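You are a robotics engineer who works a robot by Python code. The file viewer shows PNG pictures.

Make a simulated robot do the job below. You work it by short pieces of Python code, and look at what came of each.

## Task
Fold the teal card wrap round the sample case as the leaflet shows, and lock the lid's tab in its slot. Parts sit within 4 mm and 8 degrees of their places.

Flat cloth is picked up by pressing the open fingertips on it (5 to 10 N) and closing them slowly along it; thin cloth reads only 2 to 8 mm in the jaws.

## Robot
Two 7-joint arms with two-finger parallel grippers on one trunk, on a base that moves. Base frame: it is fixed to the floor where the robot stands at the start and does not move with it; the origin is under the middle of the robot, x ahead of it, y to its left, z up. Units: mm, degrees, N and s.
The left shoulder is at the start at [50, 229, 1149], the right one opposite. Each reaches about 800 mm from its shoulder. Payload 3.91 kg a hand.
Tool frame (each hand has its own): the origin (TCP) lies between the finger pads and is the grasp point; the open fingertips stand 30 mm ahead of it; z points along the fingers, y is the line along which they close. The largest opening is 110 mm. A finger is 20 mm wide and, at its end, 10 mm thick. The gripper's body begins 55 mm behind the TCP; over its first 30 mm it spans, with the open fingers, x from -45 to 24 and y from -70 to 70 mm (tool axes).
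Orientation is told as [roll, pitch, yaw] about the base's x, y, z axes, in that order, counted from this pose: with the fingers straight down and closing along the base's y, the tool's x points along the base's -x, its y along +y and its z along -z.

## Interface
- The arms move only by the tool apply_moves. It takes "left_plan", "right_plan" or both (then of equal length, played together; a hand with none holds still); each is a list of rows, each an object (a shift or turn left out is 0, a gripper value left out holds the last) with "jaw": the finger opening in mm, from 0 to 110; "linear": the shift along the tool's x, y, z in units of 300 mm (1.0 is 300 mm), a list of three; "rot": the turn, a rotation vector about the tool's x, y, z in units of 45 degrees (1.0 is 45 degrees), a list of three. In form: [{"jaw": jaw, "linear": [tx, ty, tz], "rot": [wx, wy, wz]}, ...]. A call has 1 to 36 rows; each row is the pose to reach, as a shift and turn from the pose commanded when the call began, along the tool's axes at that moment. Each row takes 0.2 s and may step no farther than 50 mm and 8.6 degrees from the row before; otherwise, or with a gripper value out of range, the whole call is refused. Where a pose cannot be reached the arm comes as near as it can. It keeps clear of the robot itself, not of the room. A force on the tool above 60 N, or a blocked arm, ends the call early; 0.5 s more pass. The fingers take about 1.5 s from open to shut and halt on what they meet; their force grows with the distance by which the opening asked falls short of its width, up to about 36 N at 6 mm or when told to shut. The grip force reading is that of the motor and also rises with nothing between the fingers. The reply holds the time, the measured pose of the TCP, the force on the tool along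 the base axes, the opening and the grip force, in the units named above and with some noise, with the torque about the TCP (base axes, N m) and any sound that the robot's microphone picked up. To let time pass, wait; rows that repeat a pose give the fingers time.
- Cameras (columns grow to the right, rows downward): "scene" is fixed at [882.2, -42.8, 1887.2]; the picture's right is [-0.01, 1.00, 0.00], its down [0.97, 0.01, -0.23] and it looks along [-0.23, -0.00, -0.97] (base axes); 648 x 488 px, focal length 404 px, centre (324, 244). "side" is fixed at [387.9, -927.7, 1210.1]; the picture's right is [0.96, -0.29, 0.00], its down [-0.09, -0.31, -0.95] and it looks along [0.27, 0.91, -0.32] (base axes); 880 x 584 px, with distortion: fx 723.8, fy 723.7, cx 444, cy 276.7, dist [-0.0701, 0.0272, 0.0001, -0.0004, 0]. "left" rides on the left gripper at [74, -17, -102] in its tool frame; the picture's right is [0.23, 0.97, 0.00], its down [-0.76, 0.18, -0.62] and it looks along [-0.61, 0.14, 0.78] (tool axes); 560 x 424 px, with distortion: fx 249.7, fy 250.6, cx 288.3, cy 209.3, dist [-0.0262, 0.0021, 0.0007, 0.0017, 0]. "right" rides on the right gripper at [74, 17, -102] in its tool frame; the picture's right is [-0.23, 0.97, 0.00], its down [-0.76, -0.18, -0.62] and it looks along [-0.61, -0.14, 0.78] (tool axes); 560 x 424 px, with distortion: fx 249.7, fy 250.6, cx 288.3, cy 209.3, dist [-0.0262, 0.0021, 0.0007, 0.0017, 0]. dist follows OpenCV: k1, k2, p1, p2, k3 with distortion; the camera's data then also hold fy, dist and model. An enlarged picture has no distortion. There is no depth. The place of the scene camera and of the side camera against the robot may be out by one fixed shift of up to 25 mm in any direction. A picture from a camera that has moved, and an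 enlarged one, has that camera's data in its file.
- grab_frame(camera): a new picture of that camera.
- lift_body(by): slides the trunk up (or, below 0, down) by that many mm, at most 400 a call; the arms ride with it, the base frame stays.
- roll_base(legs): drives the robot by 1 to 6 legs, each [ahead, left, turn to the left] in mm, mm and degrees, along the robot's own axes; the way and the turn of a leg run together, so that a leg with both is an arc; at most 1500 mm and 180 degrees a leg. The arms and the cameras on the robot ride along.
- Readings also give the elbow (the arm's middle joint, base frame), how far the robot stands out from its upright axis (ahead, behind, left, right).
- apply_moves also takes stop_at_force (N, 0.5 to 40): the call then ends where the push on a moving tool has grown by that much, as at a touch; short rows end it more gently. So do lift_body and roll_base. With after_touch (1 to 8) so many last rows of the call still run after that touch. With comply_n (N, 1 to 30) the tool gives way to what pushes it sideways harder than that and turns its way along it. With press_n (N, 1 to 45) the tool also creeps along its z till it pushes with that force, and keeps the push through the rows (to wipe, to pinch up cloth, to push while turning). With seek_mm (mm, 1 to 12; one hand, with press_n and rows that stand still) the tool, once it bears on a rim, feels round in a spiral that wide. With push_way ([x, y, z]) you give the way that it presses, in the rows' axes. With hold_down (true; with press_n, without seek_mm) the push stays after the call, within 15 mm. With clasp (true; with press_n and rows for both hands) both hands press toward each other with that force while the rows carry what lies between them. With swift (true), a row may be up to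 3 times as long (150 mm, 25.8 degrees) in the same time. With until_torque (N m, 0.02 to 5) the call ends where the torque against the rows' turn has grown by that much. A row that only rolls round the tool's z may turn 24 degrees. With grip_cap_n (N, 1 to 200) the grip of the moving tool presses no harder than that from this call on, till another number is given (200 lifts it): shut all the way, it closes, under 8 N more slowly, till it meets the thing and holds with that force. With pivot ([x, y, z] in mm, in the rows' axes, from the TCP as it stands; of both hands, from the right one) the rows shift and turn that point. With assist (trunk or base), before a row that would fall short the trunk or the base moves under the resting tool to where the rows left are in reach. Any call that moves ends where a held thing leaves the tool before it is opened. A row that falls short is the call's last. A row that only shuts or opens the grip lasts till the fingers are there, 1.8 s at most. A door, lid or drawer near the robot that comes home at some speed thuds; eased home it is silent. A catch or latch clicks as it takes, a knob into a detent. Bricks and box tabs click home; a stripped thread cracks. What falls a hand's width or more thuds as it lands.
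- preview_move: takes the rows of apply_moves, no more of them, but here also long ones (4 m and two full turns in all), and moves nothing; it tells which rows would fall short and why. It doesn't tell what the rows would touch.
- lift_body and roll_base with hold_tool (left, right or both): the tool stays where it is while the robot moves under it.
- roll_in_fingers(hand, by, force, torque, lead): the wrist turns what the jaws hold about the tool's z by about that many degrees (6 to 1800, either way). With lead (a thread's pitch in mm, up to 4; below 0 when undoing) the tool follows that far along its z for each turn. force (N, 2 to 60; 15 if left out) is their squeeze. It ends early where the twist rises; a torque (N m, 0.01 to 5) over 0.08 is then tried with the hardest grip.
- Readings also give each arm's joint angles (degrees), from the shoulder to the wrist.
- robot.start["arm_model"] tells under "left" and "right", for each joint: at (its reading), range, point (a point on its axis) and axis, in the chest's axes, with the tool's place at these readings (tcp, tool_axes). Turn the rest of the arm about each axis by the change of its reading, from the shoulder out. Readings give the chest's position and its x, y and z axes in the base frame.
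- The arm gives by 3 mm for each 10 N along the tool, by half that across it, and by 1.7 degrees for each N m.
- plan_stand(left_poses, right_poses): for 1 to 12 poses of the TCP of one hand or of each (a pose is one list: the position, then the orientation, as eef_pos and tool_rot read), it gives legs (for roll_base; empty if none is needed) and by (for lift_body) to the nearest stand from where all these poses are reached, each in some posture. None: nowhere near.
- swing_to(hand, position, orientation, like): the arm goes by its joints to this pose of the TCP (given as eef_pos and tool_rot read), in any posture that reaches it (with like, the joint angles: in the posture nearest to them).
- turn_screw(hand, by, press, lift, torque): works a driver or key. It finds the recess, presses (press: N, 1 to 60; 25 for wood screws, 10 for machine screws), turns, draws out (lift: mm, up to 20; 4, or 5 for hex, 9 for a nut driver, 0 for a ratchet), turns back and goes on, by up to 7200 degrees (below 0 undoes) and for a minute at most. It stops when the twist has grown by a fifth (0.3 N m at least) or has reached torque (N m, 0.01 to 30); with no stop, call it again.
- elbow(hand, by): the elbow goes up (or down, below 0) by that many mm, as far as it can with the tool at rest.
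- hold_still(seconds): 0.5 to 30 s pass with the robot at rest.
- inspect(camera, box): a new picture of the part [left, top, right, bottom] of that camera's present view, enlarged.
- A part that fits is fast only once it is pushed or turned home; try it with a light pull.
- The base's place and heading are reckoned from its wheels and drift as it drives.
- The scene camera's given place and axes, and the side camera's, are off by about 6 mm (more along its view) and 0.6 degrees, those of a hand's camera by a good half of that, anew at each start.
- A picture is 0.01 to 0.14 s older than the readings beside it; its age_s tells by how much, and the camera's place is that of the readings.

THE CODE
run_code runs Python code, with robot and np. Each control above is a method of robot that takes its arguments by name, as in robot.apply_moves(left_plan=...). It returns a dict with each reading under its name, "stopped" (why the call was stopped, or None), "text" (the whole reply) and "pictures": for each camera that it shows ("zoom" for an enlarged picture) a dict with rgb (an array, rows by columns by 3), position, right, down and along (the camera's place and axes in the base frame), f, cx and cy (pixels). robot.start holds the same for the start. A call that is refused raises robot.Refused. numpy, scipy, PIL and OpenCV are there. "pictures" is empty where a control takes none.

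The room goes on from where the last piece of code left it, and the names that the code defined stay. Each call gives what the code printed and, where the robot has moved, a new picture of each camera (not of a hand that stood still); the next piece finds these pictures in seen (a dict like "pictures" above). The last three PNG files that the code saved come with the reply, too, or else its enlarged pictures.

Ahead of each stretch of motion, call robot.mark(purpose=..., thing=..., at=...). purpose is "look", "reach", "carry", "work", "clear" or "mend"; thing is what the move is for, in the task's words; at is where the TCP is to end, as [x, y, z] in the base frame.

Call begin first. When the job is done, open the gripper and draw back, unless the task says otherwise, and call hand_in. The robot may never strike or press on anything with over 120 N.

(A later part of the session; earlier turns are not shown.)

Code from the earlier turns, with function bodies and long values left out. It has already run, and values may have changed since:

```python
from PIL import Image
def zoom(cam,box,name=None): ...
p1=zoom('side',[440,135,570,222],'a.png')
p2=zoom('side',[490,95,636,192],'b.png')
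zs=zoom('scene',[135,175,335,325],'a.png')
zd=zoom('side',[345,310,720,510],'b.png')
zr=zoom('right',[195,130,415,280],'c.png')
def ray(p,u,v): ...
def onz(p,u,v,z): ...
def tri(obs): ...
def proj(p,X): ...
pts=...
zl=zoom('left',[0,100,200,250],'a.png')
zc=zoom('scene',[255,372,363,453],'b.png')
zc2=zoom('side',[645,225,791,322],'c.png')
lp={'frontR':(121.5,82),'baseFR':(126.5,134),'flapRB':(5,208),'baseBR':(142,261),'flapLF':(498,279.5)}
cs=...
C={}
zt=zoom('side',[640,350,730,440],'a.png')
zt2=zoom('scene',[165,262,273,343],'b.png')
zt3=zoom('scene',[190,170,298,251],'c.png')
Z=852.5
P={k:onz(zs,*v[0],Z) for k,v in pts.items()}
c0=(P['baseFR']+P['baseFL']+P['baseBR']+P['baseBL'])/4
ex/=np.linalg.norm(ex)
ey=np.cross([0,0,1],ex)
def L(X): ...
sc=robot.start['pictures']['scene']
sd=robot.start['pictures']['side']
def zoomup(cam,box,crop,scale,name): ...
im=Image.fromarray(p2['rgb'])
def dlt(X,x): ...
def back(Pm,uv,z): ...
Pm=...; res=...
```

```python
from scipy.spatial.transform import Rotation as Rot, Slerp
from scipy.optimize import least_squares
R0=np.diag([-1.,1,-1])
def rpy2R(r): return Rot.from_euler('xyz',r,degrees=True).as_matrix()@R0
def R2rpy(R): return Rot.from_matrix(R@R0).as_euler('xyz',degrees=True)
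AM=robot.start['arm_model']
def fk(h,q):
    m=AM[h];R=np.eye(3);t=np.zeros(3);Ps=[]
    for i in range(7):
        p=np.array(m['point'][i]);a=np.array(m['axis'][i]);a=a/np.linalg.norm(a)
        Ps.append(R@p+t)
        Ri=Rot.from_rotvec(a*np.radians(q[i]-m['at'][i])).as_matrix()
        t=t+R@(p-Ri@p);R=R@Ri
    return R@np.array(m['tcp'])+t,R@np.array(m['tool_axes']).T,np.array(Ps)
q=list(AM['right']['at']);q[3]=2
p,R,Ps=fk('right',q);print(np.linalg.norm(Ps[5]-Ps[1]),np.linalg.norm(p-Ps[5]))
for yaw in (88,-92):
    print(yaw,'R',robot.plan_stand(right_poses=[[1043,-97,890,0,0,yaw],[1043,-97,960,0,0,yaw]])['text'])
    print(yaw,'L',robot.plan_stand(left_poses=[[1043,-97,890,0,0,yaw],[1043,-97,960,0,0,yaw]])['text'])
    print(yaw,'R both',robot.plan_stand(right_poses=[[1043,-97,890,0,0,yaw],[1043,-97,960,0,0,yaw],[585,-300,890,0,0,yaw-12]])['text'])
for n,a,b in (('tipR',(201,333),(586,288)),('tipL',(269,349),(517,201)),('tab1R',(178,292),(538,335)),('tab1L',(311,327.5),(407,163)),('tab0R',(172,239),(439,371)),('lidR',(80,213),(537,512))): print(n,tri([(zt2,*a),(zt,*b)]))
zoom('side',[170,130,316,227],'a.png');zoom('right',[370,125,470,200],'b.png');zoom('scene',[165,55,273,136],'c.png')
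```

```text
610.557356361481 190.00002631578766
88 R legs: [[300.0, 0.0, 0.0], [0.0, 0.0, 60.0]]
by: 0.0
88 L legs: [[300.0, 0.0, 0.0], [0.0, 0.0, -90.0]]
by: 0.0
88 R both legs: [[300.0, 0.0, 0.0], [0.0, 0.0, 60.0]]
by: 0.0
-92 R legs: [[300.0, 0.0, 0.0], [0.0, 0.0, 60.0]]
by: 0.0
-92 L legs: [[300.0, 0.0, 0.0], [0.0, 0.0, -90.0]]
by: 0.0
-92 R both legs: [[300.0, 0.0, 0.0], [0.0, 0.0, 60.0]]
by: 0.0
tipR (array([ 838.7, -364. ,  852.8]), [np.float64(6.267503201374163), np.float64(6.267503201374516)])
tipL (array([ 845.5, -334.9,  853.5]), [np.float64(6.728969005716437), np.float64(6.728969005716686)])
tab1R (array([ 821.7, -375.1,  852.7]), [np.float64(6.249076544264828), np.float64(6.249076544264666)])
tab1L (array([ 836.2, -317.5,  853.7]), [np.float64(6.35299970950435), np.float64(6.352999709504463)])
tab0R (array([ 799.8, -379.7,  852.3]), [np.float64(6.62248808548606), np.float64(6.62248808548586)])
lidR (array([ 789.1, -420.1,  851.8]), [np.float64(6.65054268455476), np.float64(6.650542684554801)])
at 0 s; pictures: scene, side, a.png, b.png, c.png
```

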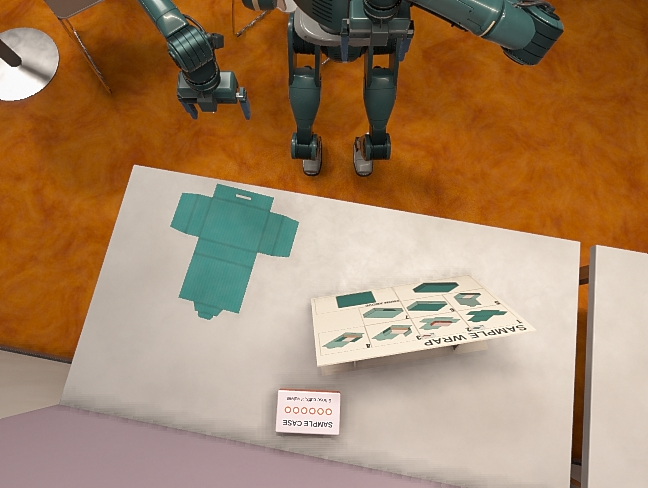

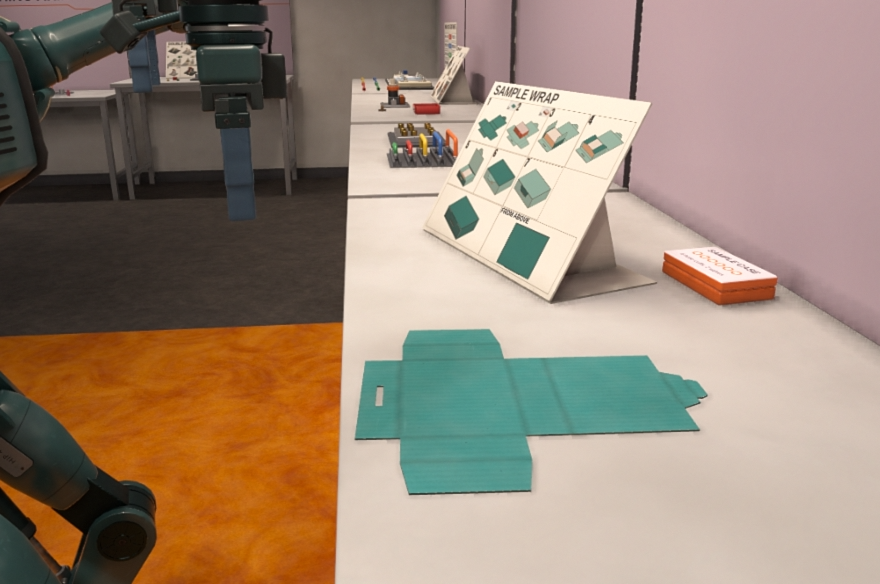

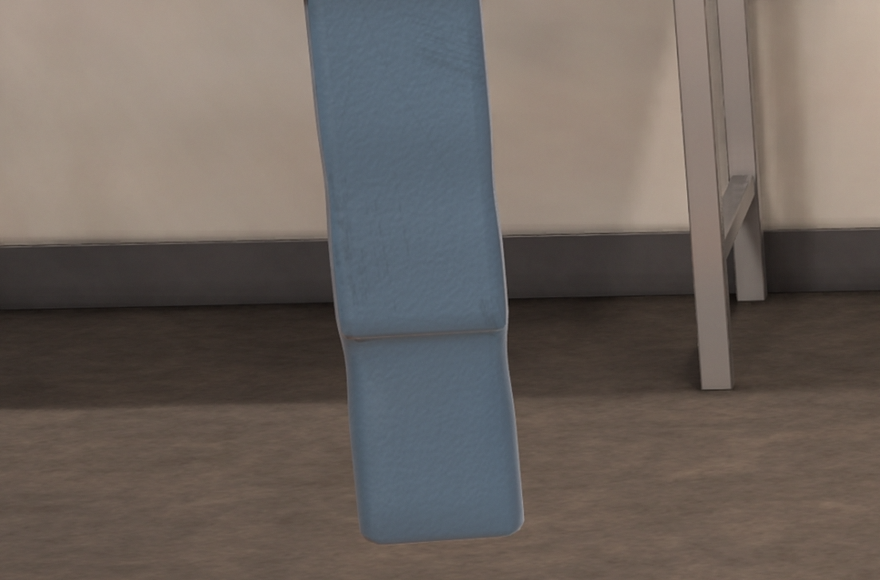

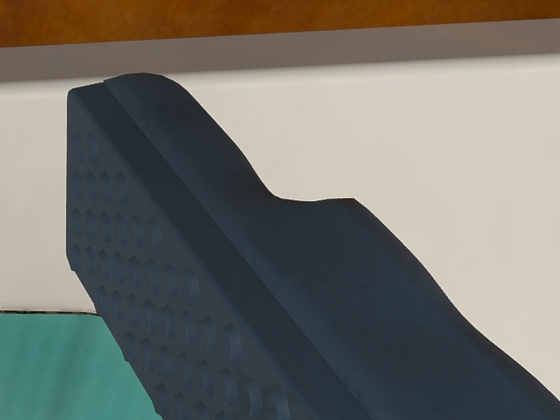

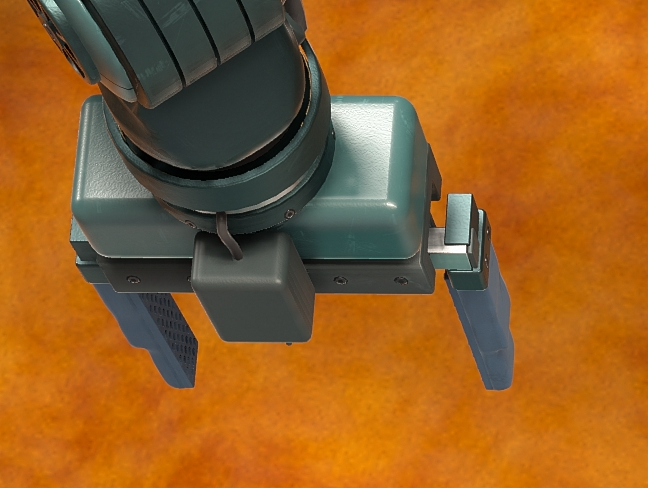

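```python
fa=zoom('side',[170,130,316,227]);fb=zoom('right',[370,125,470,200]);fc=zoom('scene',[165,55,273,136])
fd=zoom('right',[140,165,240,240],'a.png'); fe=zoom('left',[120,110,220,185],'b.png'); ff=zoom('left',[345,155,445,230],'c.png')
def tipc(h,r,w=None):
    R=rpy2R(r[h+'_tool_rot']);p=np.array(r[h+'_eef_pos']);w=r[h+'_grip_width'] if w is None else w
    return {(sx,sy,o):p+R@np.array([sx*10,sy*(w/2+o),30]) for sx in(-1,1) for sy in (-1,1) for o in (0,10)}
T=tipc('right',robot.start);TL=tipc('left',robot.start)
for k in T: print(k,proj(fa,T[k]),proj(fc,T[k]),proj(fb if k[1]>0 else fd,T[k]),proj(ff if k[1]>0 else fe,TL[k]))
```

```text
(-1, -1, 0) [[417.1 566.5]] [[161.4 356.4]] [[410.9 215.1]] [[430.1 344.4]]
(-1, -1, 10) [[419.4 584.7]] [[134.9 356.3]] [[334.3 230. ]] [[336.1 326.1]]
(-1, 1, 0) [[395.7 398.4]] [[453.2 358.3]] [[ 75.2 254.5]] [[119.2 278.7]]
(-1, 1, 10) [[394.  385.6]] [[479.8 358.5]] [[170.2 236.1]] [[196.3 293.7]]
(1, -1, 0) [[262.3 577.2]] [[165.7 308.8]] [[337.1  76. ]] [[430.6 176. ]]
(1, -1, 10) [[262.2 595.7]] [[139.3 308.7]] [[255.2  93.3]] [[328.1 154.3]]
(1, 1, 0) [[263.8 406.1]] [[456.1 310.7]] [[76.1 84. ]] [[194.9 139.2]]
(1, 1, 10) [[263.9 393.1]] [[482.5 310.9]] [[179.6  62.2]] [[277.4 156.7]]
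at 0 s; pictures: a.png, b.png, c.png
```

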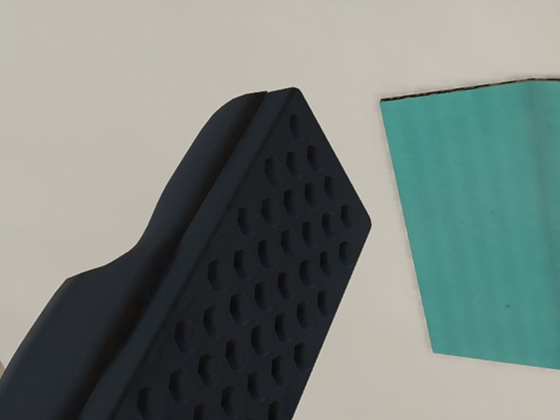

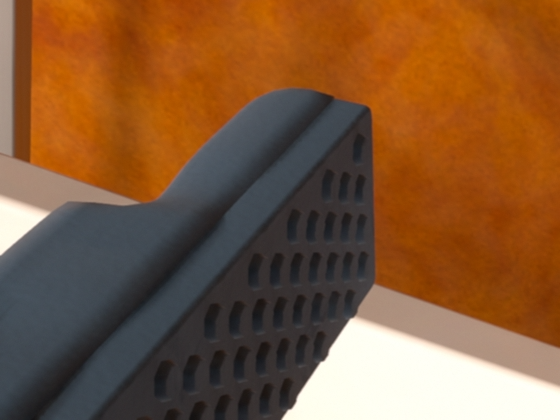

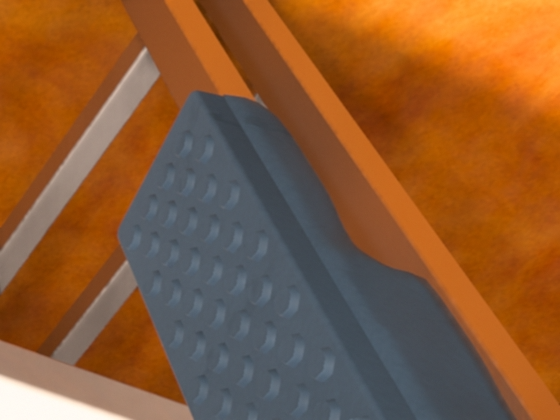

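```python
CAMS=['scene','side','left','right']
CAL={c:np.zeros(6) for c in CAMS}; SH=np.zeros(3)
def cor(cam,p,cal=None,sh=None):
    cal=CAL[cam] if cal is None else cal; sh=SH if sh is None else sh
    A=np.stack([p['right'],p['down'],p['along']],1);U,_,V=np.linalg.svd(A);A=U@V
    A2=A@Rot.from_rotvec(np.radians(cal[3:])).as_matrix()
    q={k:v for k,v in p.items()};q['position']=np.array(p['position'])+A@cal[:3]+(sh if cam in('scene','side') else 0)
    q['right'],q['down'],q['along']=A2.T;return q
OBS=[] # cam,pic,uv,key,sigma
FLAT={};FREE={};KNOWN={}
for k,(a,b,c) in pts.items():
    FLAT[k]=P[k][:2]-[10,15]
    OBS+=[('scene',zs,a,k,1),('side',zd,b,k,1.2)]
    if c: OBS.append(('right',zr,c,k,1.2))
for k,v in lp.items(): OBS.append(('left',zl,v,k,1.2))
for k,(a,b) in cs.items():
    FREE['c'+k]=C[k]-[10,15,0];OBS+=[('scene',zc,a,'c'+k,3),('side',zc2,b,'c'+k,4)]
for n,(a,b) in {'leafTopR':((318,366),(651,102)),'leafTopL':((535.5,329.5),(495,82)),'leafBotR':((311,298),(549.5,301)),'leafBotL':((468,275),(423,229)),'footR':((322,376),(657,282))}.items():
    FREE[n]=tri([(sc,*a),(sd,*b)])[0];OBS+=[('scene',sc,a,n,1.5),('side',sd,b,n,1.5)]
def addtip(cam,pic,uv,h,r,sx,sy,o,sig):
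    k=f'k{len(KNOWN)}';R=rpy2R(r[h+'_tool_rot'])
    if cam==h:
        A=np.stack([pic['right'],pic['down'],pic['along']],1)
        base=np.array(pic['position'])-R@np.array([74,17 if h=='right' else -17,-102])
    else: base=np.array(r[h+'_eef_pos'])
    KNOWN[k]=(base+R@np.array([sx*10,sy*(r[h+'_grip_width']/2+o),30]),R@np.array([0,sy,0]));OBS.append((cam,pic,uv,k,sig))
S=robot.start
for cam,pic,uv,h,sx,sy,o,sig in [('right',fd,(300,85),'right',1,-1,0,6),('right',fd,(373,225),'right',-1,-1,0,6),('right',fb,(67,87),'right',1,1,0,6),('right',fb,(66,256),'right',-1,1,0,6),
 ('left',fe,(372,105),'left',1,-1,0,6),('left',fe,(375,281),'left',-1,-1,0,6),('left',ff,(193,90),'left',1,1,0,6),('left',ff,(116,235),'left',-1,1,0,6),
 ('scene',fc,(181,388),'right',-1,-1,5,3),('scene',fc,(499,389),'right',-1,1,5,3),('side',fa,(443,540),'right',0,-1,8,6)]: addtip(cam,pic,uv,h,S,sx,sy,o,sig)
ZT=[855.,30]
def BA(verbose=True):
    global SH,ZC,PADOFF
    fk_=list(FLAT);fr=list(FREE)
    x0=np.r_[np.concatenate([CAL[c] for c in CAMS]),SH,ZT[0],0,np.concatenate([FLAT[k] for k in fk_]),np.concatenate([FREE[k] for k in fr])]
    def unp(x):
        X={k:np.r_[x[29+2*i:31+2*i],x[27]] for i,k in enumerate(fk_)};o=29+2*len(fk_)
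        X.update({k:x[o+3*i:o+3*i+3] for i,k in enumerate(fr)});X.update({k:a+b*x[28] for k,(a,b) in KNOWN.items()});return X
    def f(x):
        X=unp(x);r=[];cache={}
        for cam,pic,uv,k,s in OBS:
            if id(pic) not in cache: i=CAMS.index(cam);cache[id(pic)]=cor(cam,pic,x[6*i:6*i+6],x[24:27])
            r+=list((proj(cache[id(pic)],X[k])[0]-uv)/s)
        for i,c in enumerate(CAMS):
            g=1 if i<2 else .55
            r+=list(x[6*i:6*i+6]/(g*np.array([3.5,3.5,6,.35,.35,.35])))
        r+=list(x[24:27]/12)+[(x[27]-ZT[0])/ZT[1],x[28]/1.0]
        return np.array(r)
    s=least_squares(f,x0);x=s.x
    for i,c in enumerate(CAMS): CAL[c]=x[6*i:6*i+6]
    SH=x[24:27];ZC=x[27];PADOFF=x[28];X=unp(x)
    for k in fk_: FLAT[k]=X[k][:2]
    for k in fr: FREE[k]=X[k]
    cov=np.linalg.inv(s.jac.T@s.jac);sd_=np.sqrt(np.diag(cov))
    if verbose:
        print('rms',np.sqrt(np.mean(s.fun**2)),'max',np.abs(s.fun).max(),'SH',SH,'ZC',ZC,sd_[27],'pad',PADOFF,'sd pt',sd_[29:31])
        for c in CAMS: print(c,np.round(CAL[c],2).tolist())
BA()
for k in FLAT: print(k,FLAT[k])
for k in FREE: print(k,FREE[k])
```

```text
rms 0.48051457789121815 max 1.4998373094891484 SH [-11.3  -3.2   0.7] ZC 850.4345889456392 1.1784539133937681 pad 0.7652080278637196 sd pt [0.7 0.8]
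scene [-0.46, 0.12, -6.5, -0.06, -0.49, 0.04]
side [-1.57, 2.05, 1.18, -0.43, -0.15, 0.01]
left [1.77, 1.95, 4.95, -0.18, 0.16, -0.18]
right [1.19, -2.82, 1.71, -0.13, 0.27, 0.15]
frontR [ 461.  -353.7]
frontL [ 500.7 -195.1]
baseFR [ 501.1 -364.6]
baseFL [ 541.8 -204.7]
baseBR [ 614.3 -393.2]
baseBL [ 654.  -233.9]
flapRF [ 488.6 -448.2]
flapRB [ 585.1 -472.8]
flapLB [ 666.3 -149.4]
flapLF [ 569.6 -125.3]
lidR [ 774.9 -432.7]
lidL [ 814.9 -274.5]
cnearR [ 994.6 -162.9  882.2]
cnearL [999.6 -14.8 882.6]
cfarR [1086.5 -166.   882.7]
cfarL [1091.5  -17.4  883.5]
leafTopR [ 923.6  -63.7 1113.8]
leafTopL [ 852.9  345.8 1112.7]
leafBotR [774.6 -90.3 854.1]
leafBotL [707.5 317.6 853. ]
footR [963.7 -58.9 851.4]
at 0 s; pictures: none, as the robot has not moved
```

```python
sdc=cor('side',sd);scc=cor('scene',sc)
def ony(p,u,v,y):
    o,d=ray(p,u,v);return o+d*(y-o[1])/d[1]
for uv in [(0,372),(25,405),(70,440),(100,478),(145,490),(155,520)]: print(uv,ony(sdc,*uv,-110))
print('chest',ony(sdc,46,165,-40))
E1=onz(scc,134,164,849);E2=onz(scc,580,241,849);print(E1,E2,onz(scc,59,404,849),onz(scc,465,487,849))
for uv,z in [((294,30),900),((290,80),760),((321,80),760),((291,148),620),((396,80),760)]: print(uv,onz(scc,*uv,z))
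def chestT(b,z=1149.7):
    return Rot.from_euler('z',b[2],degrees=True).as_matrix(),np.array([b[0],b[1],z])
def ik(h,p,R,Rc,pc,q0,w=0.02):
    pl=Rc.T@(np.array(p)-pc);Rl=Rc.T@R;rg=np.array(AM[h]['range'])
    def f(q):
        a,b,_=fk(h,q);return np.r_[a-pl,Rot.from_matrix(b@Rl.T).as_rotvec()*200,(q-q0)*w]
    s=least_squares(f,np.clip(q0,rg[:,0]+2.1,rg[:,1]-2.1),bounds=(rg[:,0]+2,rg[:,1]-2))
    return s.x,np.linalg.norm(s.fun[:6]),fk(h,s.x)[2]@Rc.T+pc
for b in ([305,-35,32],):
  Rc,pc=chestT(b)
  for yaw in (88.2,-91.8):
    q=np.array(S['right_joint angles'],float);p0=Rc@fk('right',q)[0]+pc;print(b,yaw,p0)
    for t in np.linspace(0,1,7):
        p=p0*(1-t)+np.array([1043,-90,885])*t+np.array([0,-100,0])*np.sin(np.pi*t)
        q,e,Ps=ik('right',p,rpy2R([0,0,b[2]*(1-t)+yaw*t]),Rc,pc,q);print(q,round(e,1),Ps[3])
    for t in np.linspace(0,1,4)[1:]:
        p=np.array([1043,-90,885])*(1-t)+np.array([586,-301,885])*t
        q,e,Ps=ik('right',p,rpy2R([0,0,yaw-12.3*t]),Rc,pc,q);print(q,round(e,1),Ps[3])
zoom('side',[30,0,330,220],'a.png');zoom('right',[90,60,290,210],'b.png')
```

```text
(0, 372) [ 103.6 -110.   850.7]
(25, 405) [ 121.4 -110.   806.5]
(70, 440) [ 160.7 -110.   754.1]
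(100, 478) [ 185. -110.  697.]
(145, 490) [ 233.2 -110.   670.7]
(155, 520) [ 238.7 -110.   624.5]
chest [ 173.1  -40.  1065.8]
[ 404.1 -592.1  849. ] [615.9 620.1 849. ] [1037.  -702.3  849. ] [1207.2  276.1  849. ]
(294, 30) [   8.  -150.4  900. ]
(290, 80) [  73.  -172.7  760. ]
(321, 80) [ 72.6 -73.9 760. ]
(291, 148) [ 238.9 -177.1  620. ]
(396, 80) [ 71.5 164.7 760. ]
[305, -35, 32] 88.2 [ 783.3  -80.1 1096.1]
[ -21.   129.2   30.1  114.4  -55.2   78.7 -141.6] 0.0 [ 668.3 -353.8 1333.7]
[ -21.3  119.9   23.9  111.   -64.    80.1 -158.9] 0.0 [ 673.3 -386.9 1293.7]
[ -64.   102.9   72.2  104.9  -83.4   96.  -170. ] 7.0 [ 695.7 -412.2 1182.6]
[ -59.8  106.    59.   103.5  -90.    86.8 -170. ] 51.5 [ 703.2 -402.1 1192. ]
[ -44.3  121.4   23.9  101.9  -90.    60.6 -170. ] 81.1 [ 717.6 -354.1 1257.6]
[ -49.   140.8    7.2   97.3  -90.    32.2 -170. ] 99.3 [ 737.3 -263.8 1293.3]
[ -60.2  145.    10.7   88.1  -97.9   23.  -170. ] 115.2 [ 758. -228. 1260.]
[ -43.1  145.    -6.6  114.1  -94.3   19.7 -170. ] 62.1 [ 722.6 -256.  1320.6]
[ -28.2  145.   -27.9  136.1 -100.1   12.9 -170. ] 15.9 [ 680.  -289.4 1360.3]
[ -22.5  140.8  -63.8  142.  -124.5   -6.3 -170. ] 49.5 [ 661.2 -330.1 1357.6]
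[305, -35, 32] -91.8 [ 783.3  -80.1 1096.1]
[ -21.   129.2   30.1  114.4  -55.2   78.7 -141.6] 0.0 [ 668.3 -353.8 1333.7]
[ -18.9  123.2   19.3  111.   -61.3   76.9 -130.6] 0.0 [ 667.6 -380.1 1309.4]
[ -21.6  120.9   12.9  103.8  -63.9   73.2 -119.4] 0.0 [ 674.8 -384.9 1294.1]
[ -31.6  123.2   12.7   93.9  -61.4   67.4 -107.1] 0.0 [ 696.1 -363.6 1287.2]
[-46.  129.4  16.3  81.4 -54.2  62.1 -93.5] 0.0 [ 727.9 -318.9 1275.5]
[-61.8 138.3  21.1  64.9 -44.5  60.6 -79.4] 0.0 [ 759.2 -258.  1245.1]
[-64.  145.   15.4  63.9 -35.9  48.9 -59.9] 41.0 [ 763.7 -223.  1245. ]
[-45.6 143.4  -3.6  98.  -39.3  35.9 -48.9] 0.0 [ 729.5 -258.8 1308.9]
[-27.1 145.  -27.9 132.8 -67.2  15.  -23.3] 0.0 [ 676.5 -291.6 1362.8]
[  2.5 133.4 -73.2 142.  -78.9  15.7 -41. ] 49.4 [ 592.5 -406.4 1348.9]
at 0 s; pictures: a.png, b.png
```

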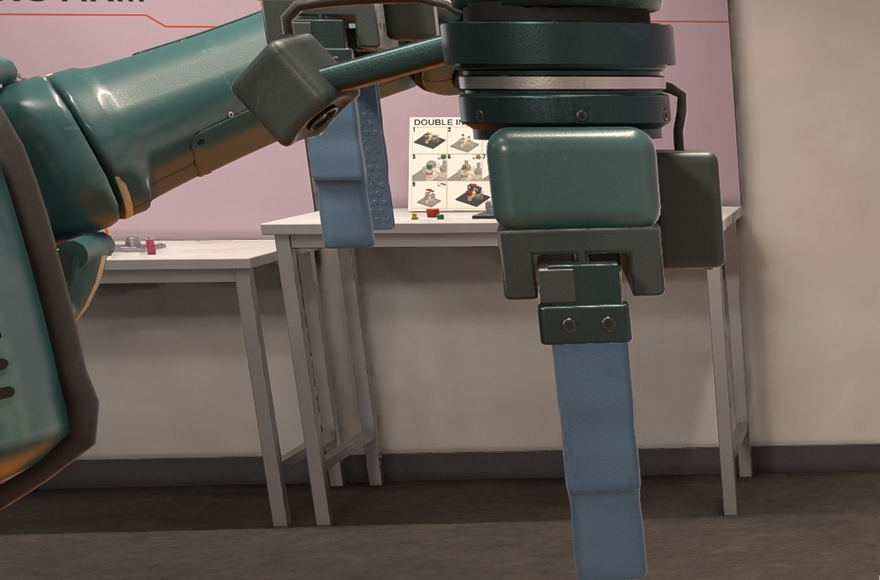

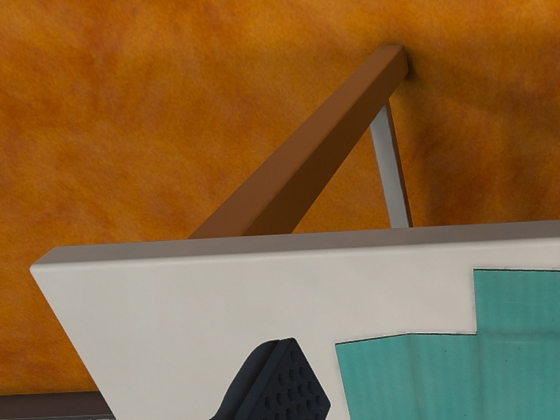

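```python
b=[290,-45,38];Rc,pc=chestT(b);Rc0,pc0=chestT([1.5,.3,0])
qn=np.array([100,50,-95,70,-80,80,-70.])
for pw in ([900,-260,1030],[850,-260,1050]):
    q1,e,Ps=ik('right',pw,rpy2R([0,0,-70]),Rc,pc,qn);print('target',q1,e,Ps[3],'robot frame',Rc0@fk('right',q1)[0]+pc0)
    q0=np.array(S['right_joint angles'])
    for t in np.linspace(0,1,7):
        a,R,Ps=fk('right',q0*(1-t)+q1*t);print('  ',a+pc0,R2rpy(R),Ps[3]+pc0)
q=q1
for p,y in [([930,-240,1010],-85),([1010,-170,970],-92),([1043,-90,950],-92),([1043,-90,885],-92),([1000,-200,930],-95),([800,-270,930],-100),([586,-301,888],-104),([586,-301,980],-104)]:
    q,e,Ps=ik('right',p,rpy2R([0,0,y]),Rc,pc,q)
    d=min(np.linalg.norm(Ps[3]*(1-t)+Ps[5]*t-FREE['leafTopR']) for t in np.linspace(0,1,30))
    print(p,q,round(e,1),Ps[3],round(d))
```

```text
target [103.3  92.6 -90.   95.4 -89.3 103.2 -69.2] 0.006949048123956084 [ 666.2 -435.8 1151. ] robot frame [ 349.8 -544.7 1030. ]
   [ 383.2 -291.4 1096.1] [ 0.  0. -0.] [ 140.7 -462.6 1333.6]
   [ 371.5 -394.5 1124.4] [ -0.6  -6.1 -26.8] [  72.1 -486.5 1321.8]
   [ 342.  -473.5 1124. ] [  3.7  -6.9 -51.1] [  21.9 -506.5 1285.5]
   [ 318.5 -521.8 1097.8] [  6.7  -2.7 -70.9] [  -2.  -521.9 1237.3]
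   [ 314.  -542.2 1062.4] [  6.    2.1 -86. ] [   0.8 -532.3 1191.4]
   [ 327.6 -545.1 1035.9] [  2.7   3.7 -97.7] [  24.3 -538.  1160.1]
   [ 349.8 -544.7 1030. ] [  -0.    0. -108.] [  57.3 -539.3 1151. ]
target [104.   98.4 -85.4 106.8 -86.5 108.2 -63.1] 0.00832508588656109 [ 641.1 -454.2 1145. ] robot frame [ 310.4 -513.9 1050. ]
   [ 383.2 -291.4 1096.1] [ 0.  0. -0.] [ 140.7 -462.6 1333.6]
   [ 363.7 -385.4 1125.1] [ -2.1  -5.5 -25.8] [  71.7 -483.4 1326.4]
   [ 329.3 -455.9 1129.5] [  1.   -7.2 -49.6] [  18.  -501.4 1294.6]
   [ 300.2 -498.8 1110.8] [  4.1  -4.2 -69.6] [ -12.5 -516.1 1248.8]
   [ 288.3 -517.  1082.2] [  4.2   0.1 -85.2] [ -17.8 -527.  1201.5]
   [ 294.2 -518.5 1058.5] [  2.    2.1 -97.5] [  -1.9 -534.3 1164.3]
   [ 310.4 -513.9 1050. ] [  -0.    0. -108.] [  26.3 -538.3 1145. ]
[930, -240, 1010] [ 98.6  86.8 -90.1  88.6 -89.7  98.6 -55.2] 0.0 [ 689.5 -414.8 1155.3] 196
[1010, -170, 970] [ 92.4  66.5 -91.7  63.3 -89.4  90.9 -53.2] 0.0 [ 752.4 -324.8 1155.1] 143
[1043, -90, 950] [ 89.6  48.8 -91.6  43.  -88.8  88.5 -55.8] 0.0 [ 778.6 -232.9 1147.5] 85
[1043, -90, 885] [ 82.4  47.1 -91.7  40.  -87.8  81.4 -57.2] 0.0 [ 778.  -224.9 1119.2] 82
[1000, -200, 930] [ 86.3  71.5 -90.6  67.1 -89.5  85.8 -51.4] 0.0 [ 739.8 -349.  1141.9] 156
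[800, -270, 930] [ 85.2 109.2 -92.3 120.1 -92.1  83.3 -31.1] 0.0 [ 589.4 -481.5 1155.8] 241
[586, -301, 888] [  75.4  142.9 -109.9  142.   -96.1   65.   -41.5] 47.5 [ 413.8 -495.5 1202.5] 407
[586, -301, 980] [108.4 145.  -88.7 142.  -78.8 113.  -37.1] 57.9 [ 408.6 -489.4 1073.6] 394
at 0 s; pictures: none, as the robot has not moved
```

```python
ST=dict(robot.start)
def upd(r,show=True):
    ST.update({k:v for k,v in r.items() if k!='pictures'})
    if show: print(r['text'])
    return r
def arc(b0,b1):
    th=np.radians(b1[2]-b0[2]);d=Rot.from_euler('z',-(b0[2]+b1[2])/2,degrees=True).apply([b1[0]-b0[0],b1[1]-b0[1],0])/np.sinc(th/2/np.pi)
    return [float(d[0]),float(d[1]),float(b1[2]-b0[2])]
b=[285,-65,38];Rc,pc=chestT(b)
q1,e,Ps=ik('right',[900,-260,1030],rpy2R([0,0,-75]),Rc,pc,qn);a,R,_=fk('right',q1)
robot.mark(purpose='reach',thing='sample case',at=[1043,-90,885])
upd(robot.swing_to(hand='right',position=(a+pc0).tolist(),orientation=[0,0,-113],like=q1.tolist()))
if ST['stopped'] is None: upd(robot.roll_base(legs=[arc(ST['robot x, y, heading'],b)]))
```

```text
time_s: 4.4
left_eef_pos: [285.7, 46.7, 1170.7]
left_tool_rot: [0.0, 0.0, -0.1]
left_wrist_force: [0.9, -0.3, 0.0]
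left_moment: [0.0, -0.02, 0.01]
left_grip_width: 109.9
left_finger_force: 0.1
left_joint angles: [109.8, 21.5, -66.4, 114.1, -59.1, 108.6, -78.2]
left_elbow: [323.5, 324.9, 1254.7]
right_eef_pos: [365.5, -531.9, 1031.2]
right_tool_rot: [0.0, 0.0, -112.9]
right_wrist_force: [0.0, -0.6, 0.6]
right_moment: [0.01, 0.0, 0.01]
right_grip_width: 110.1
right_finger_force: 0.0
right_joint angles: [82.8, 89.2, -69.6, 94.5, -89.2, 103.2, -61.8]
right_elbow: [74.3, -539.1, 1152.7]
trunk travel left (down, up): [-369.0, 134.0]
robot x, y, heading: [-0.8, -0.3, 0.0]
stands out: [435.0, 295.0, 389.0, 591.0]
chest position: [0.1, -0.1, 1146.7]
chest axes: [[1.0, 0.0, 0.0001], [0.0, 1.0, 0.0], [-0.0001, 0.0, 1.0]]
time_s: 6.9
left_eef_pos: [482.5, 146.4, 1170.5]
left_tool_rot: [-0.1, 0.0, 38.0]
left_wrist_force: [0.4, -0.2, -0.1]
left_moment: [0.01, 0.04, 0.01]
left_grip_width: 109.9
left_finger_force: 0.1
left_joint angles: [109.8, 21.5, -66.4, 114.1, -59.1, 108.6, -78.2]
left_elbow: [341.6, 387.5, 1254.6]
right_eef_pos: [902.8, -259.9, 1029.5]
right_tool_rot: [-0.1, -0.1, -75.0]
right_wrist_force: [-0.1, -0.6, -0.4]
right_moment: [-0.02, 0.0, 0.03]
right_grip_width: 110.1
right_finger_force: 0.0
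right_joint angles: [82.8, 89.3, -69.6, 94.5, -89.2, 103.2, -61.8]
right_elbow: [676.1, -446.6, 1150.2]
trunk travel left (down, up): [-368.0, 135.0]
robot x, y, heading: [287.6, -66.9, 38.1]
stands out: [435.0, 295.0, 389.0, 591.0]
chest position: [286.1, -66.1, 1147.7]
chest axes: [[0.7883, 0.6153, -0.0004], [-0.6153, 0.7883, 0.0001], [0.0003, 0.0002, 1.0]]
at 7 s; pictures: scene, right, left, side
```

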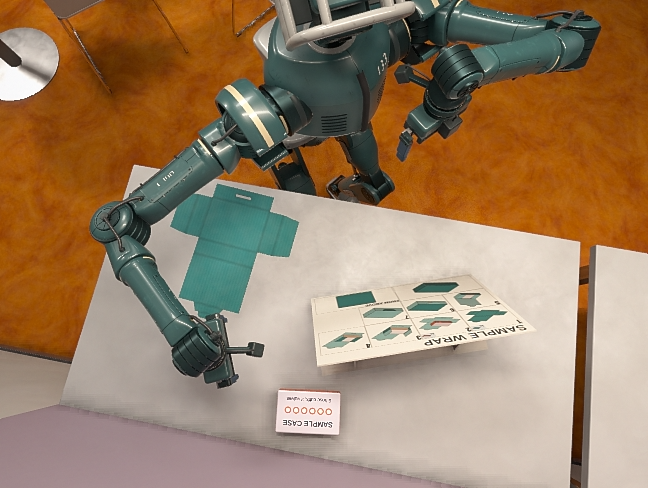

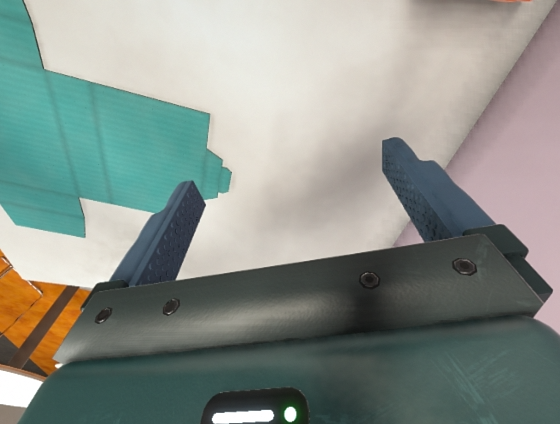

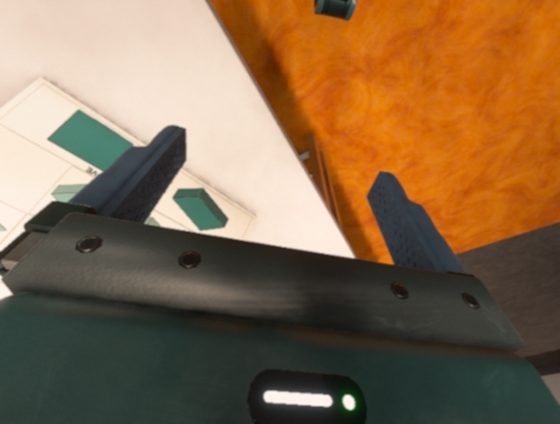

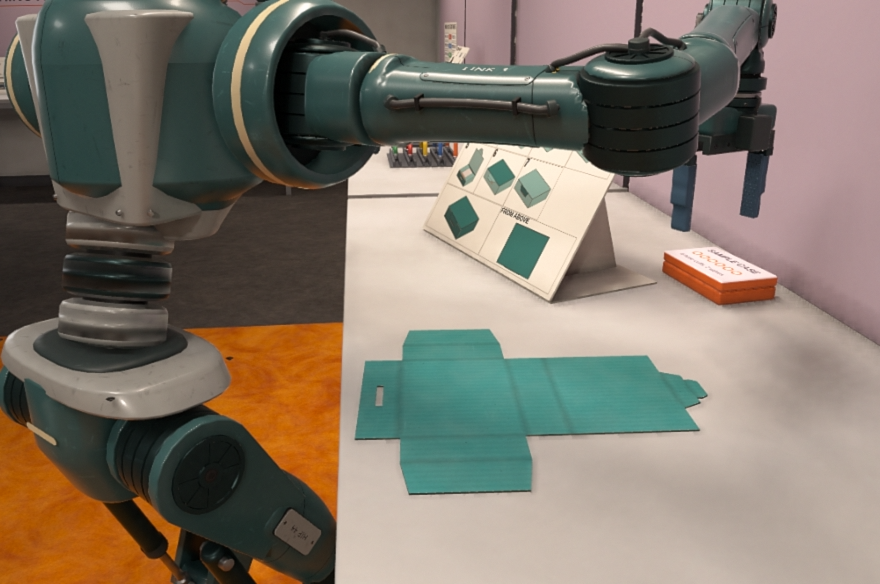

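```python
from PIL import ImageDraw
def overlay(cam,p,Xs,name,scale=1,lines=()):
    q=cor(cam,p);im=Image.fromarray(p['rgb']);im=im.resize((im.width*scale,im.height*scale),Image.BICUBIC);d=ImageDraw.Draw(im)
    if len(Xs):
      for u,v in (proj(q,np.array(Xs))+0.5)*scale: d.line([u-5,v,u+5,v],fill='red');d.line([u,v-5,u,v+5],fill='red')
    for l in lines: d.line([tuple(x) for x in (proj(q,np.array(l))+0.5)*scale],fill='yellow')
    im.save(name)
g1=zoom('right',[0,50,260,245]);overlay('right',g1,[np.r_[v,ZC] for v in FLAT.values()],'a.png',2)
g2=zoom('side',[645,160,791,257]);overlay('side',g2,list(tipc('right',ST).values()),'b.png')
g3=zoom('left',[0,50,280,260]);overlay('left',g3,[FREE['leafBotR'],FREE['leafBotL']],'c.png',2)
```

```text
at 7 s; pictures: a.png, b.png, c.png
```

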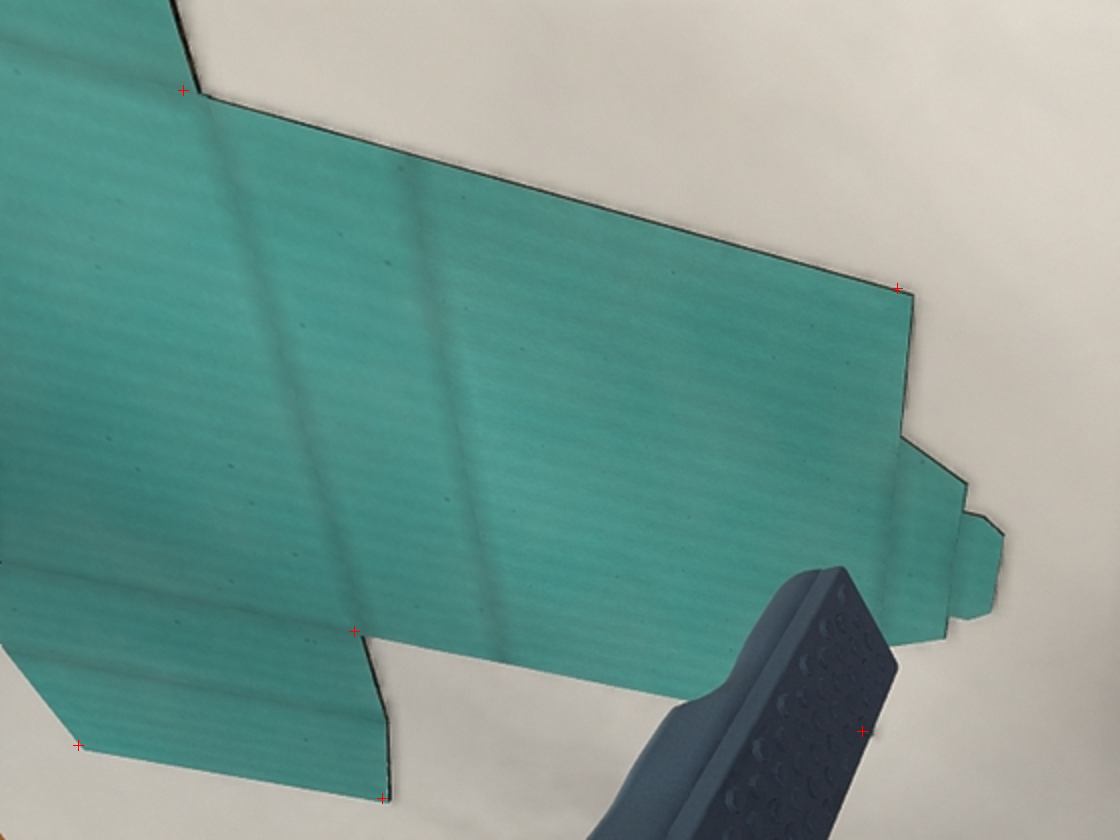

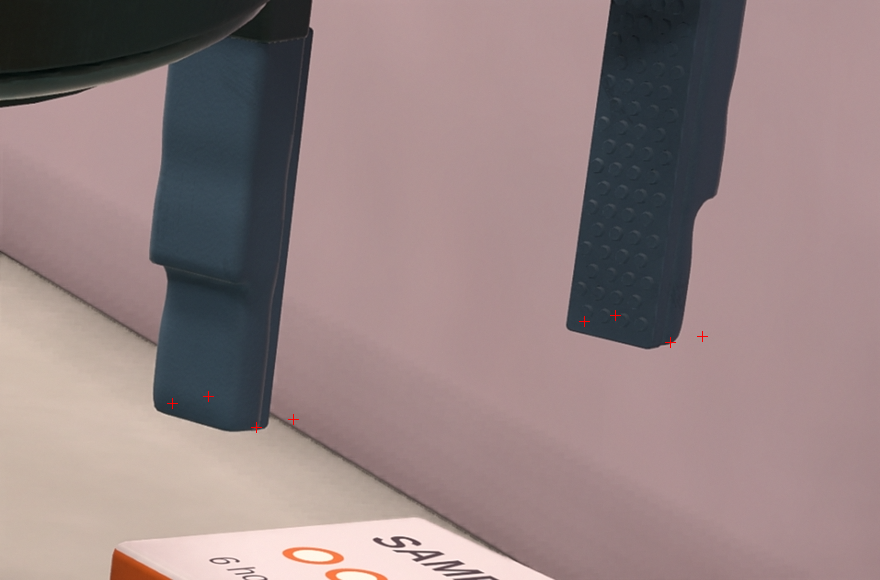

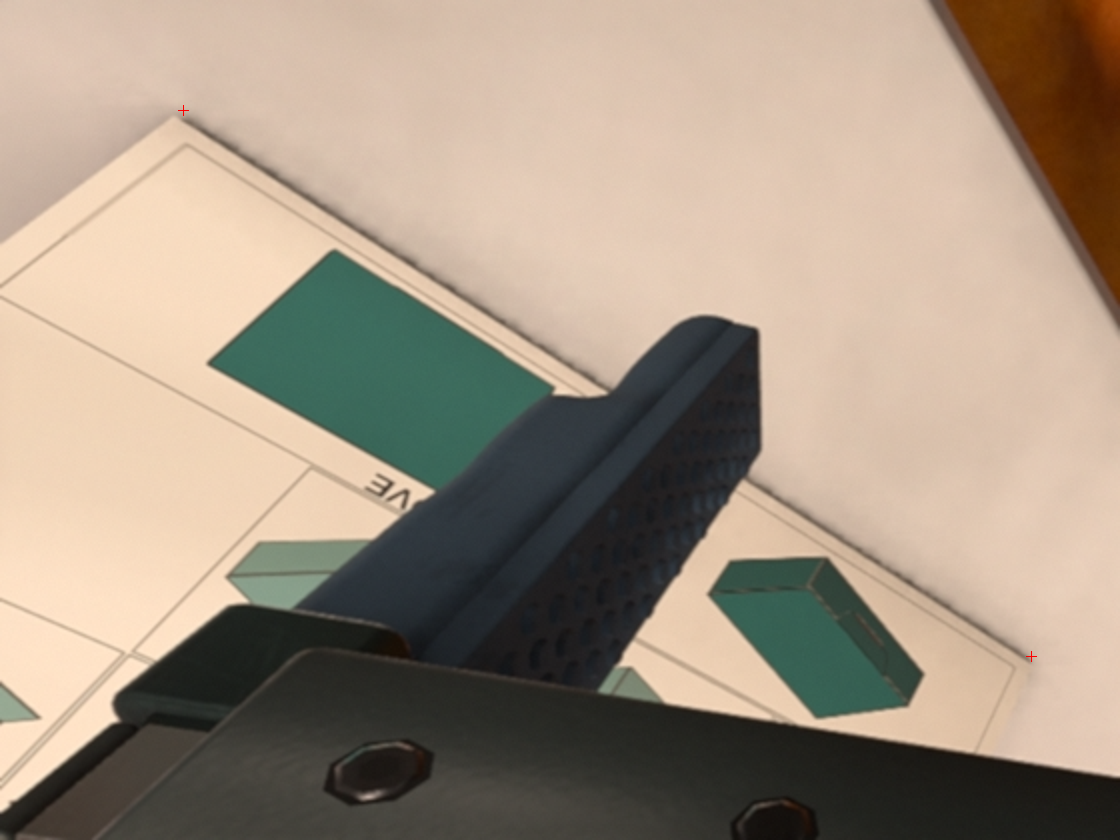

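```python
for k,uv in {'baseBL':(201,95),'lidL':(914,295),'baseBR':(361,636),'flapRB':(389,801),'flapRF':(82,749)}.items():
    print(k,onz(cor('right',g1),uv[0]/2-.25,uv[1]/2-.25,ZC)[:2]-FLAT[k])
CMD={'left':None,'right':None}
def meas(h): return np.array(ST[h+'_eef_pos'],float),rpy2R(ST[h+'_tool_rot'])
def cur(h): return CMD[h] if CMD[h] is not None else meas(h)
def toR(r): r=np.array(r,float); return r if r.shape==(3,3) else rpy2R(r)
def rows(h,poses):
    p0,Rr=cur(h);out=[]
    for ps in poses:
        p,R=np.array(ps[0],float),toR(ps[1])
        d={'linear':(Rr.T@(p-p0)/300).tolist(),'rot':(np.degrees(Rot.from_matrix(Rr.T@R).as_rotvec())/45).tolist()}
        if len(ps)>2 and ps[2] is not None: d['jaw']=float(ps[2])
        out.append(d)
    return out
from scipy.interpolate import PchipInterpolator
def path(h,wps,step=35,astep=6,n=None,ease=True):
    p0,Rr=cur(h);Pp=[p0]+[np.array(w[0],float) for w in wps];Rs=[Rr]+[toR(w[1]) for w in wps]
    J=[None]+[(w[2] if len(w)>2 else None) for w in wps]
    d=[max(np.linalg.norm(Pp[i+1]-Pp[i])/step,np.degrees(Rot.from_matrix(Rs[i].T@Rs[i+1]).magnitude())/astep,1e-3) for i in range(len(wps))]
    s=np.r_[0,np.cumsum(d)];n=n or max(1,int(np.ceil(s[-1])))
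    t=np.arange(1,n+1)/n
    if ease: t=t-0.3*np.sin(2*np.pi*t)/(2*np.pi)
    t=np.clip(t*s[-1],0,s[-1]);f=PchipInterpolator(s,np.array(Pp));sl=Slerp(s,Rot.from_matrix(np.array(Rs)))
    return [(f(x),sl(x).as_matrix(),J[min(len(wps),int(np.searchsorted(s,x-1e-9)))]) for x in t]
def brief(r):
    print('t',r['time_s'],'stopped:',r['stopped'])
    for h in('left','right'): print(' ',h,r[h+'_eef_pos'],r[h+'_tool_rot'],'F',r[h+'_wrist_force'],'M',r[h+'_moment'],'w',r[h+'_grip_width'],r[h+'_finger_force'],'q',r[h+'_joint angles'])
    for l in r['text'].split('\n'):
        if not l.startswith(('left_','right_','time_s','trunk tr','robot x','stands','chest')): print('  >',l)
def go(left=None,right=None,preview=False,show=True,**kw):
    a={}
    if left is not None: a['left_plan']=rows('left',left)
    if right is not None: a['right_plan']=rows('right',right)
    if preview: r=robot.preview_move(**a);print(r['text']);return r
    r=robot.apply_moves(**a,**kw);upd(r,False)
    for h,ps in(('left',left),('right',right)):
        if ps is not None: CMD[h]=None if (r['stopped'] or 'press_n' in kw or 'comply_n' in kw) else (np.array(ps[-1][0],float),toR(ps[-1][1]))
    if show: brief(r)
    return r
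pl=path('right',[([1000,-215,1000],[0,0,-86]),([1040,-140,965],[0,0,-91]),([1047,-92,940],[0,0,-91.8])])
r=go(right=pl,preview=True);print(r.keys())
```

```text
baseBL [ 3.5 -1. ]
lidL [ 4.3 -1.8]
baseBR [ 1.4 -1.9]
flapRB [ 2.1 -1.4]
flapRF [-0.  -1.9]
every row is in reach
dict_keys(['stopped', 'text', 'every row is in reach', 'pictures'])
at 7 s; pictures: scene, side
```

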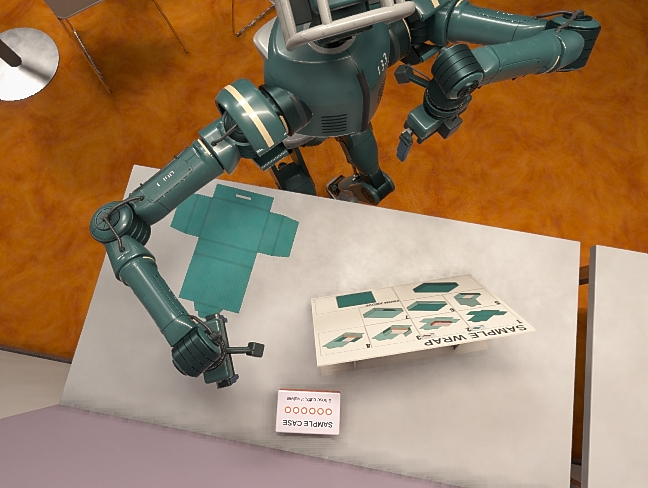

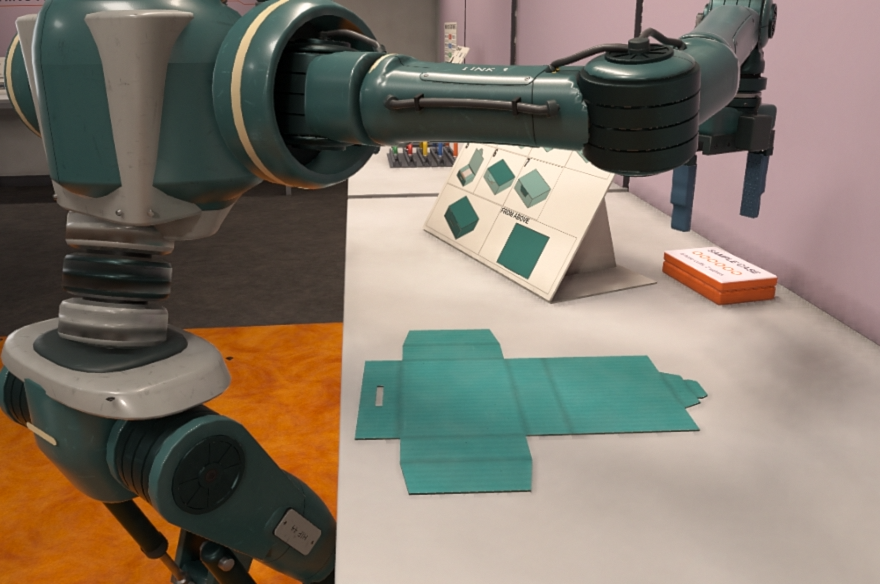

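```python
go(right=pl);print(ST['right_elbow'])
g=robot.grab_frame(camera='right')['pictures']['right']
overlay('right',g,[FREE[k]+[4,-2,0] for k in ('cnearR','cnearL','cfarR','cfarL')],'a.png',2)
```

```text
t 8.9 stopped: None
  left [482.5, 146.0, 1170.7] [-0.1, -0.1, 38.0] F [-0.3, -0.1, -0.7] M [0.01, 0.0, -0.03] w 109.9 0.0 q [109.8, 21.5, -66.4, 114.1, -59.1, 108.6, -78.2]
  right [1045.7, -91.5, 940.2] [-0.1, 0.0, -91.7] F [-0.2, -0.2, -0.7] M [-0.02, 0.0, 0.02] w 110.1 0.2 q [82.2, 42.7, -72.0, 35.7, -103.6, 92.8, -58.5]
  > right joints allow a turn about the tool's z of: [230.0, -110.0]
[776.9, -222.5, 1121.0]
at 9 s; pictures: scene, right, side, a.png
```

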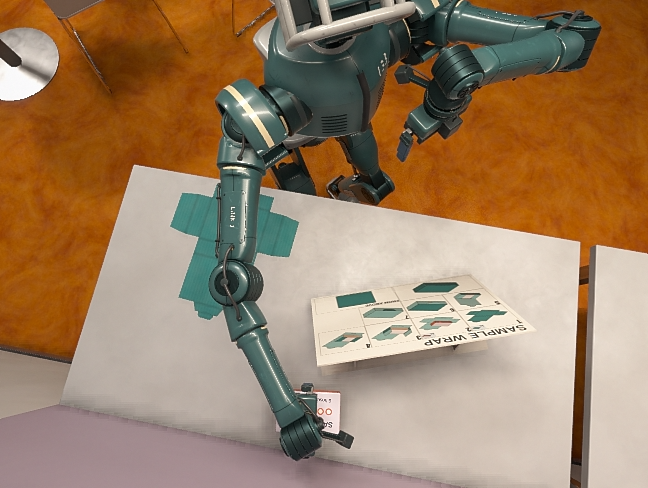

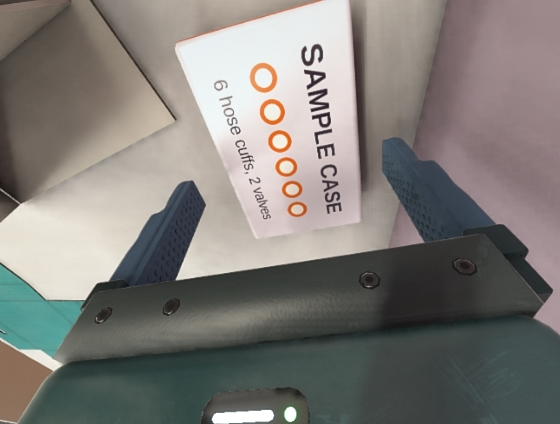

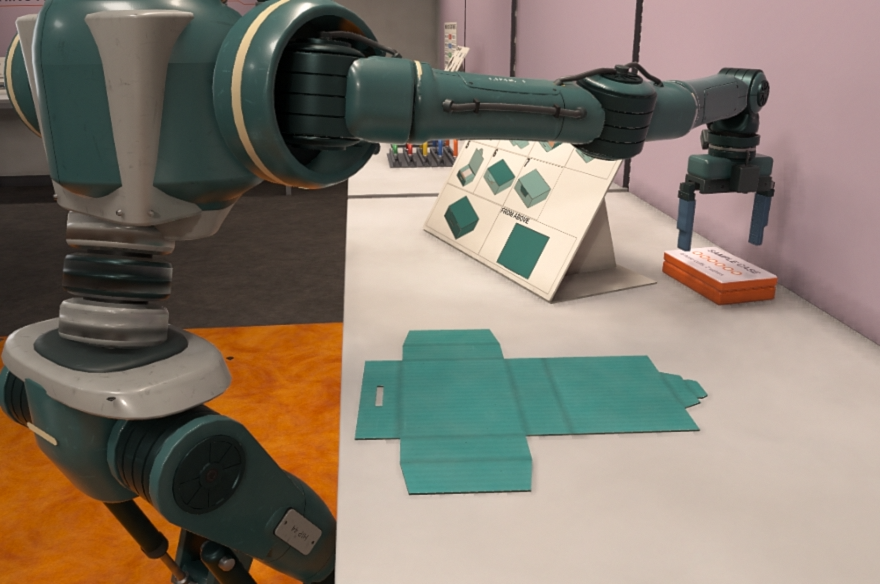

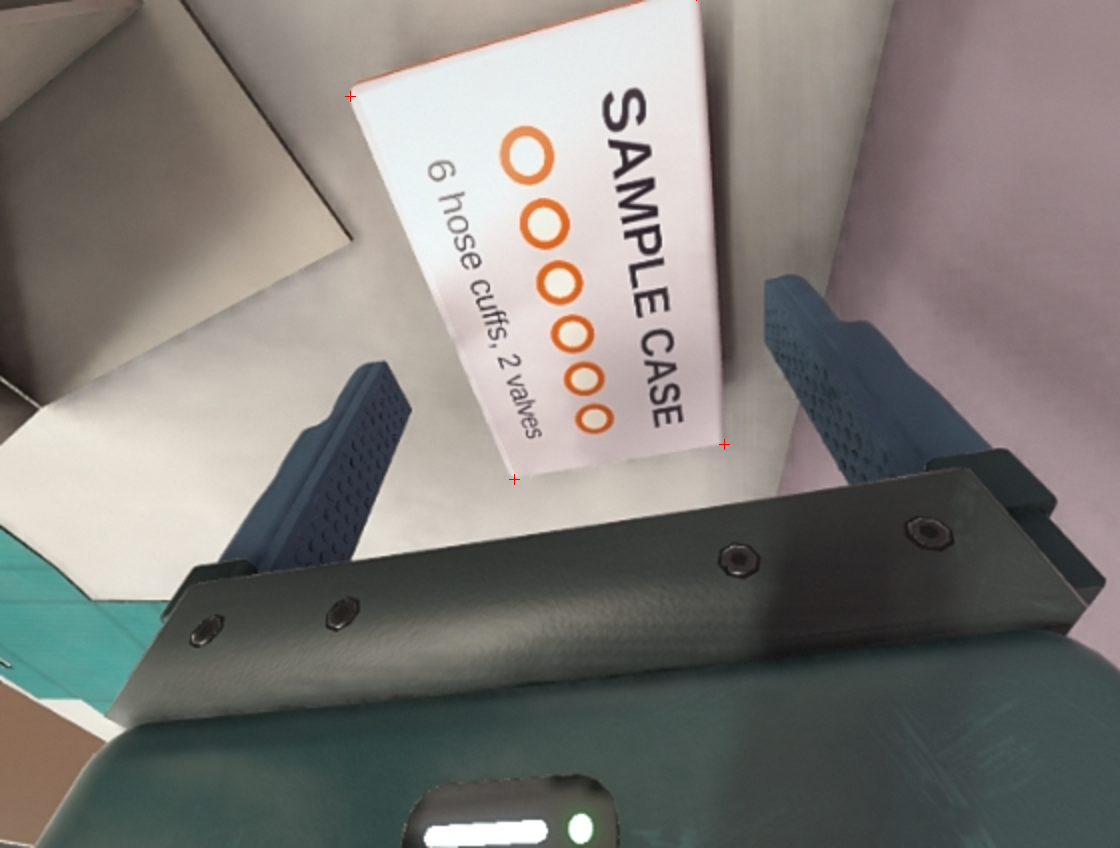

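```python
gp=[1046.5,-91,886];gr=[0,0,-91.8]
pl=path('right',[(gp,gr)],step=20)+[(gp,gr,80)]
r=robot.preview_move(right_plan=rows('right',pl));print(r['text'])
if 'every row' in r['text']: go(right=pl)
```

```text
every row is in reach
t 10.5 stopped: None
  left [482.6, 146.3, 1170.6] [-0.1, 0.0, 38.0] F [-0.6, 0.4, -0.5] M [0.0, -0.01, 0.0] w 109.9 0.1 q [109.8, 21.5, -66.4, 114.1, -59.1, 108.6, -78.2]
  right [1046.4, -92.4, 888.2] [0.0, -0.1, -91.6] F [0.5, -1.3, 0.4] M [0.02, -0.05, 0.03] w 93.9 36.2 q [77.0, 41.1, -72.2, 32.7, -103.0, 86.8, -59.9]
  > right joints allow a turn about the tool's z of: [230.0, -110.0]
at 11 s; pictures: scene, right, side
```

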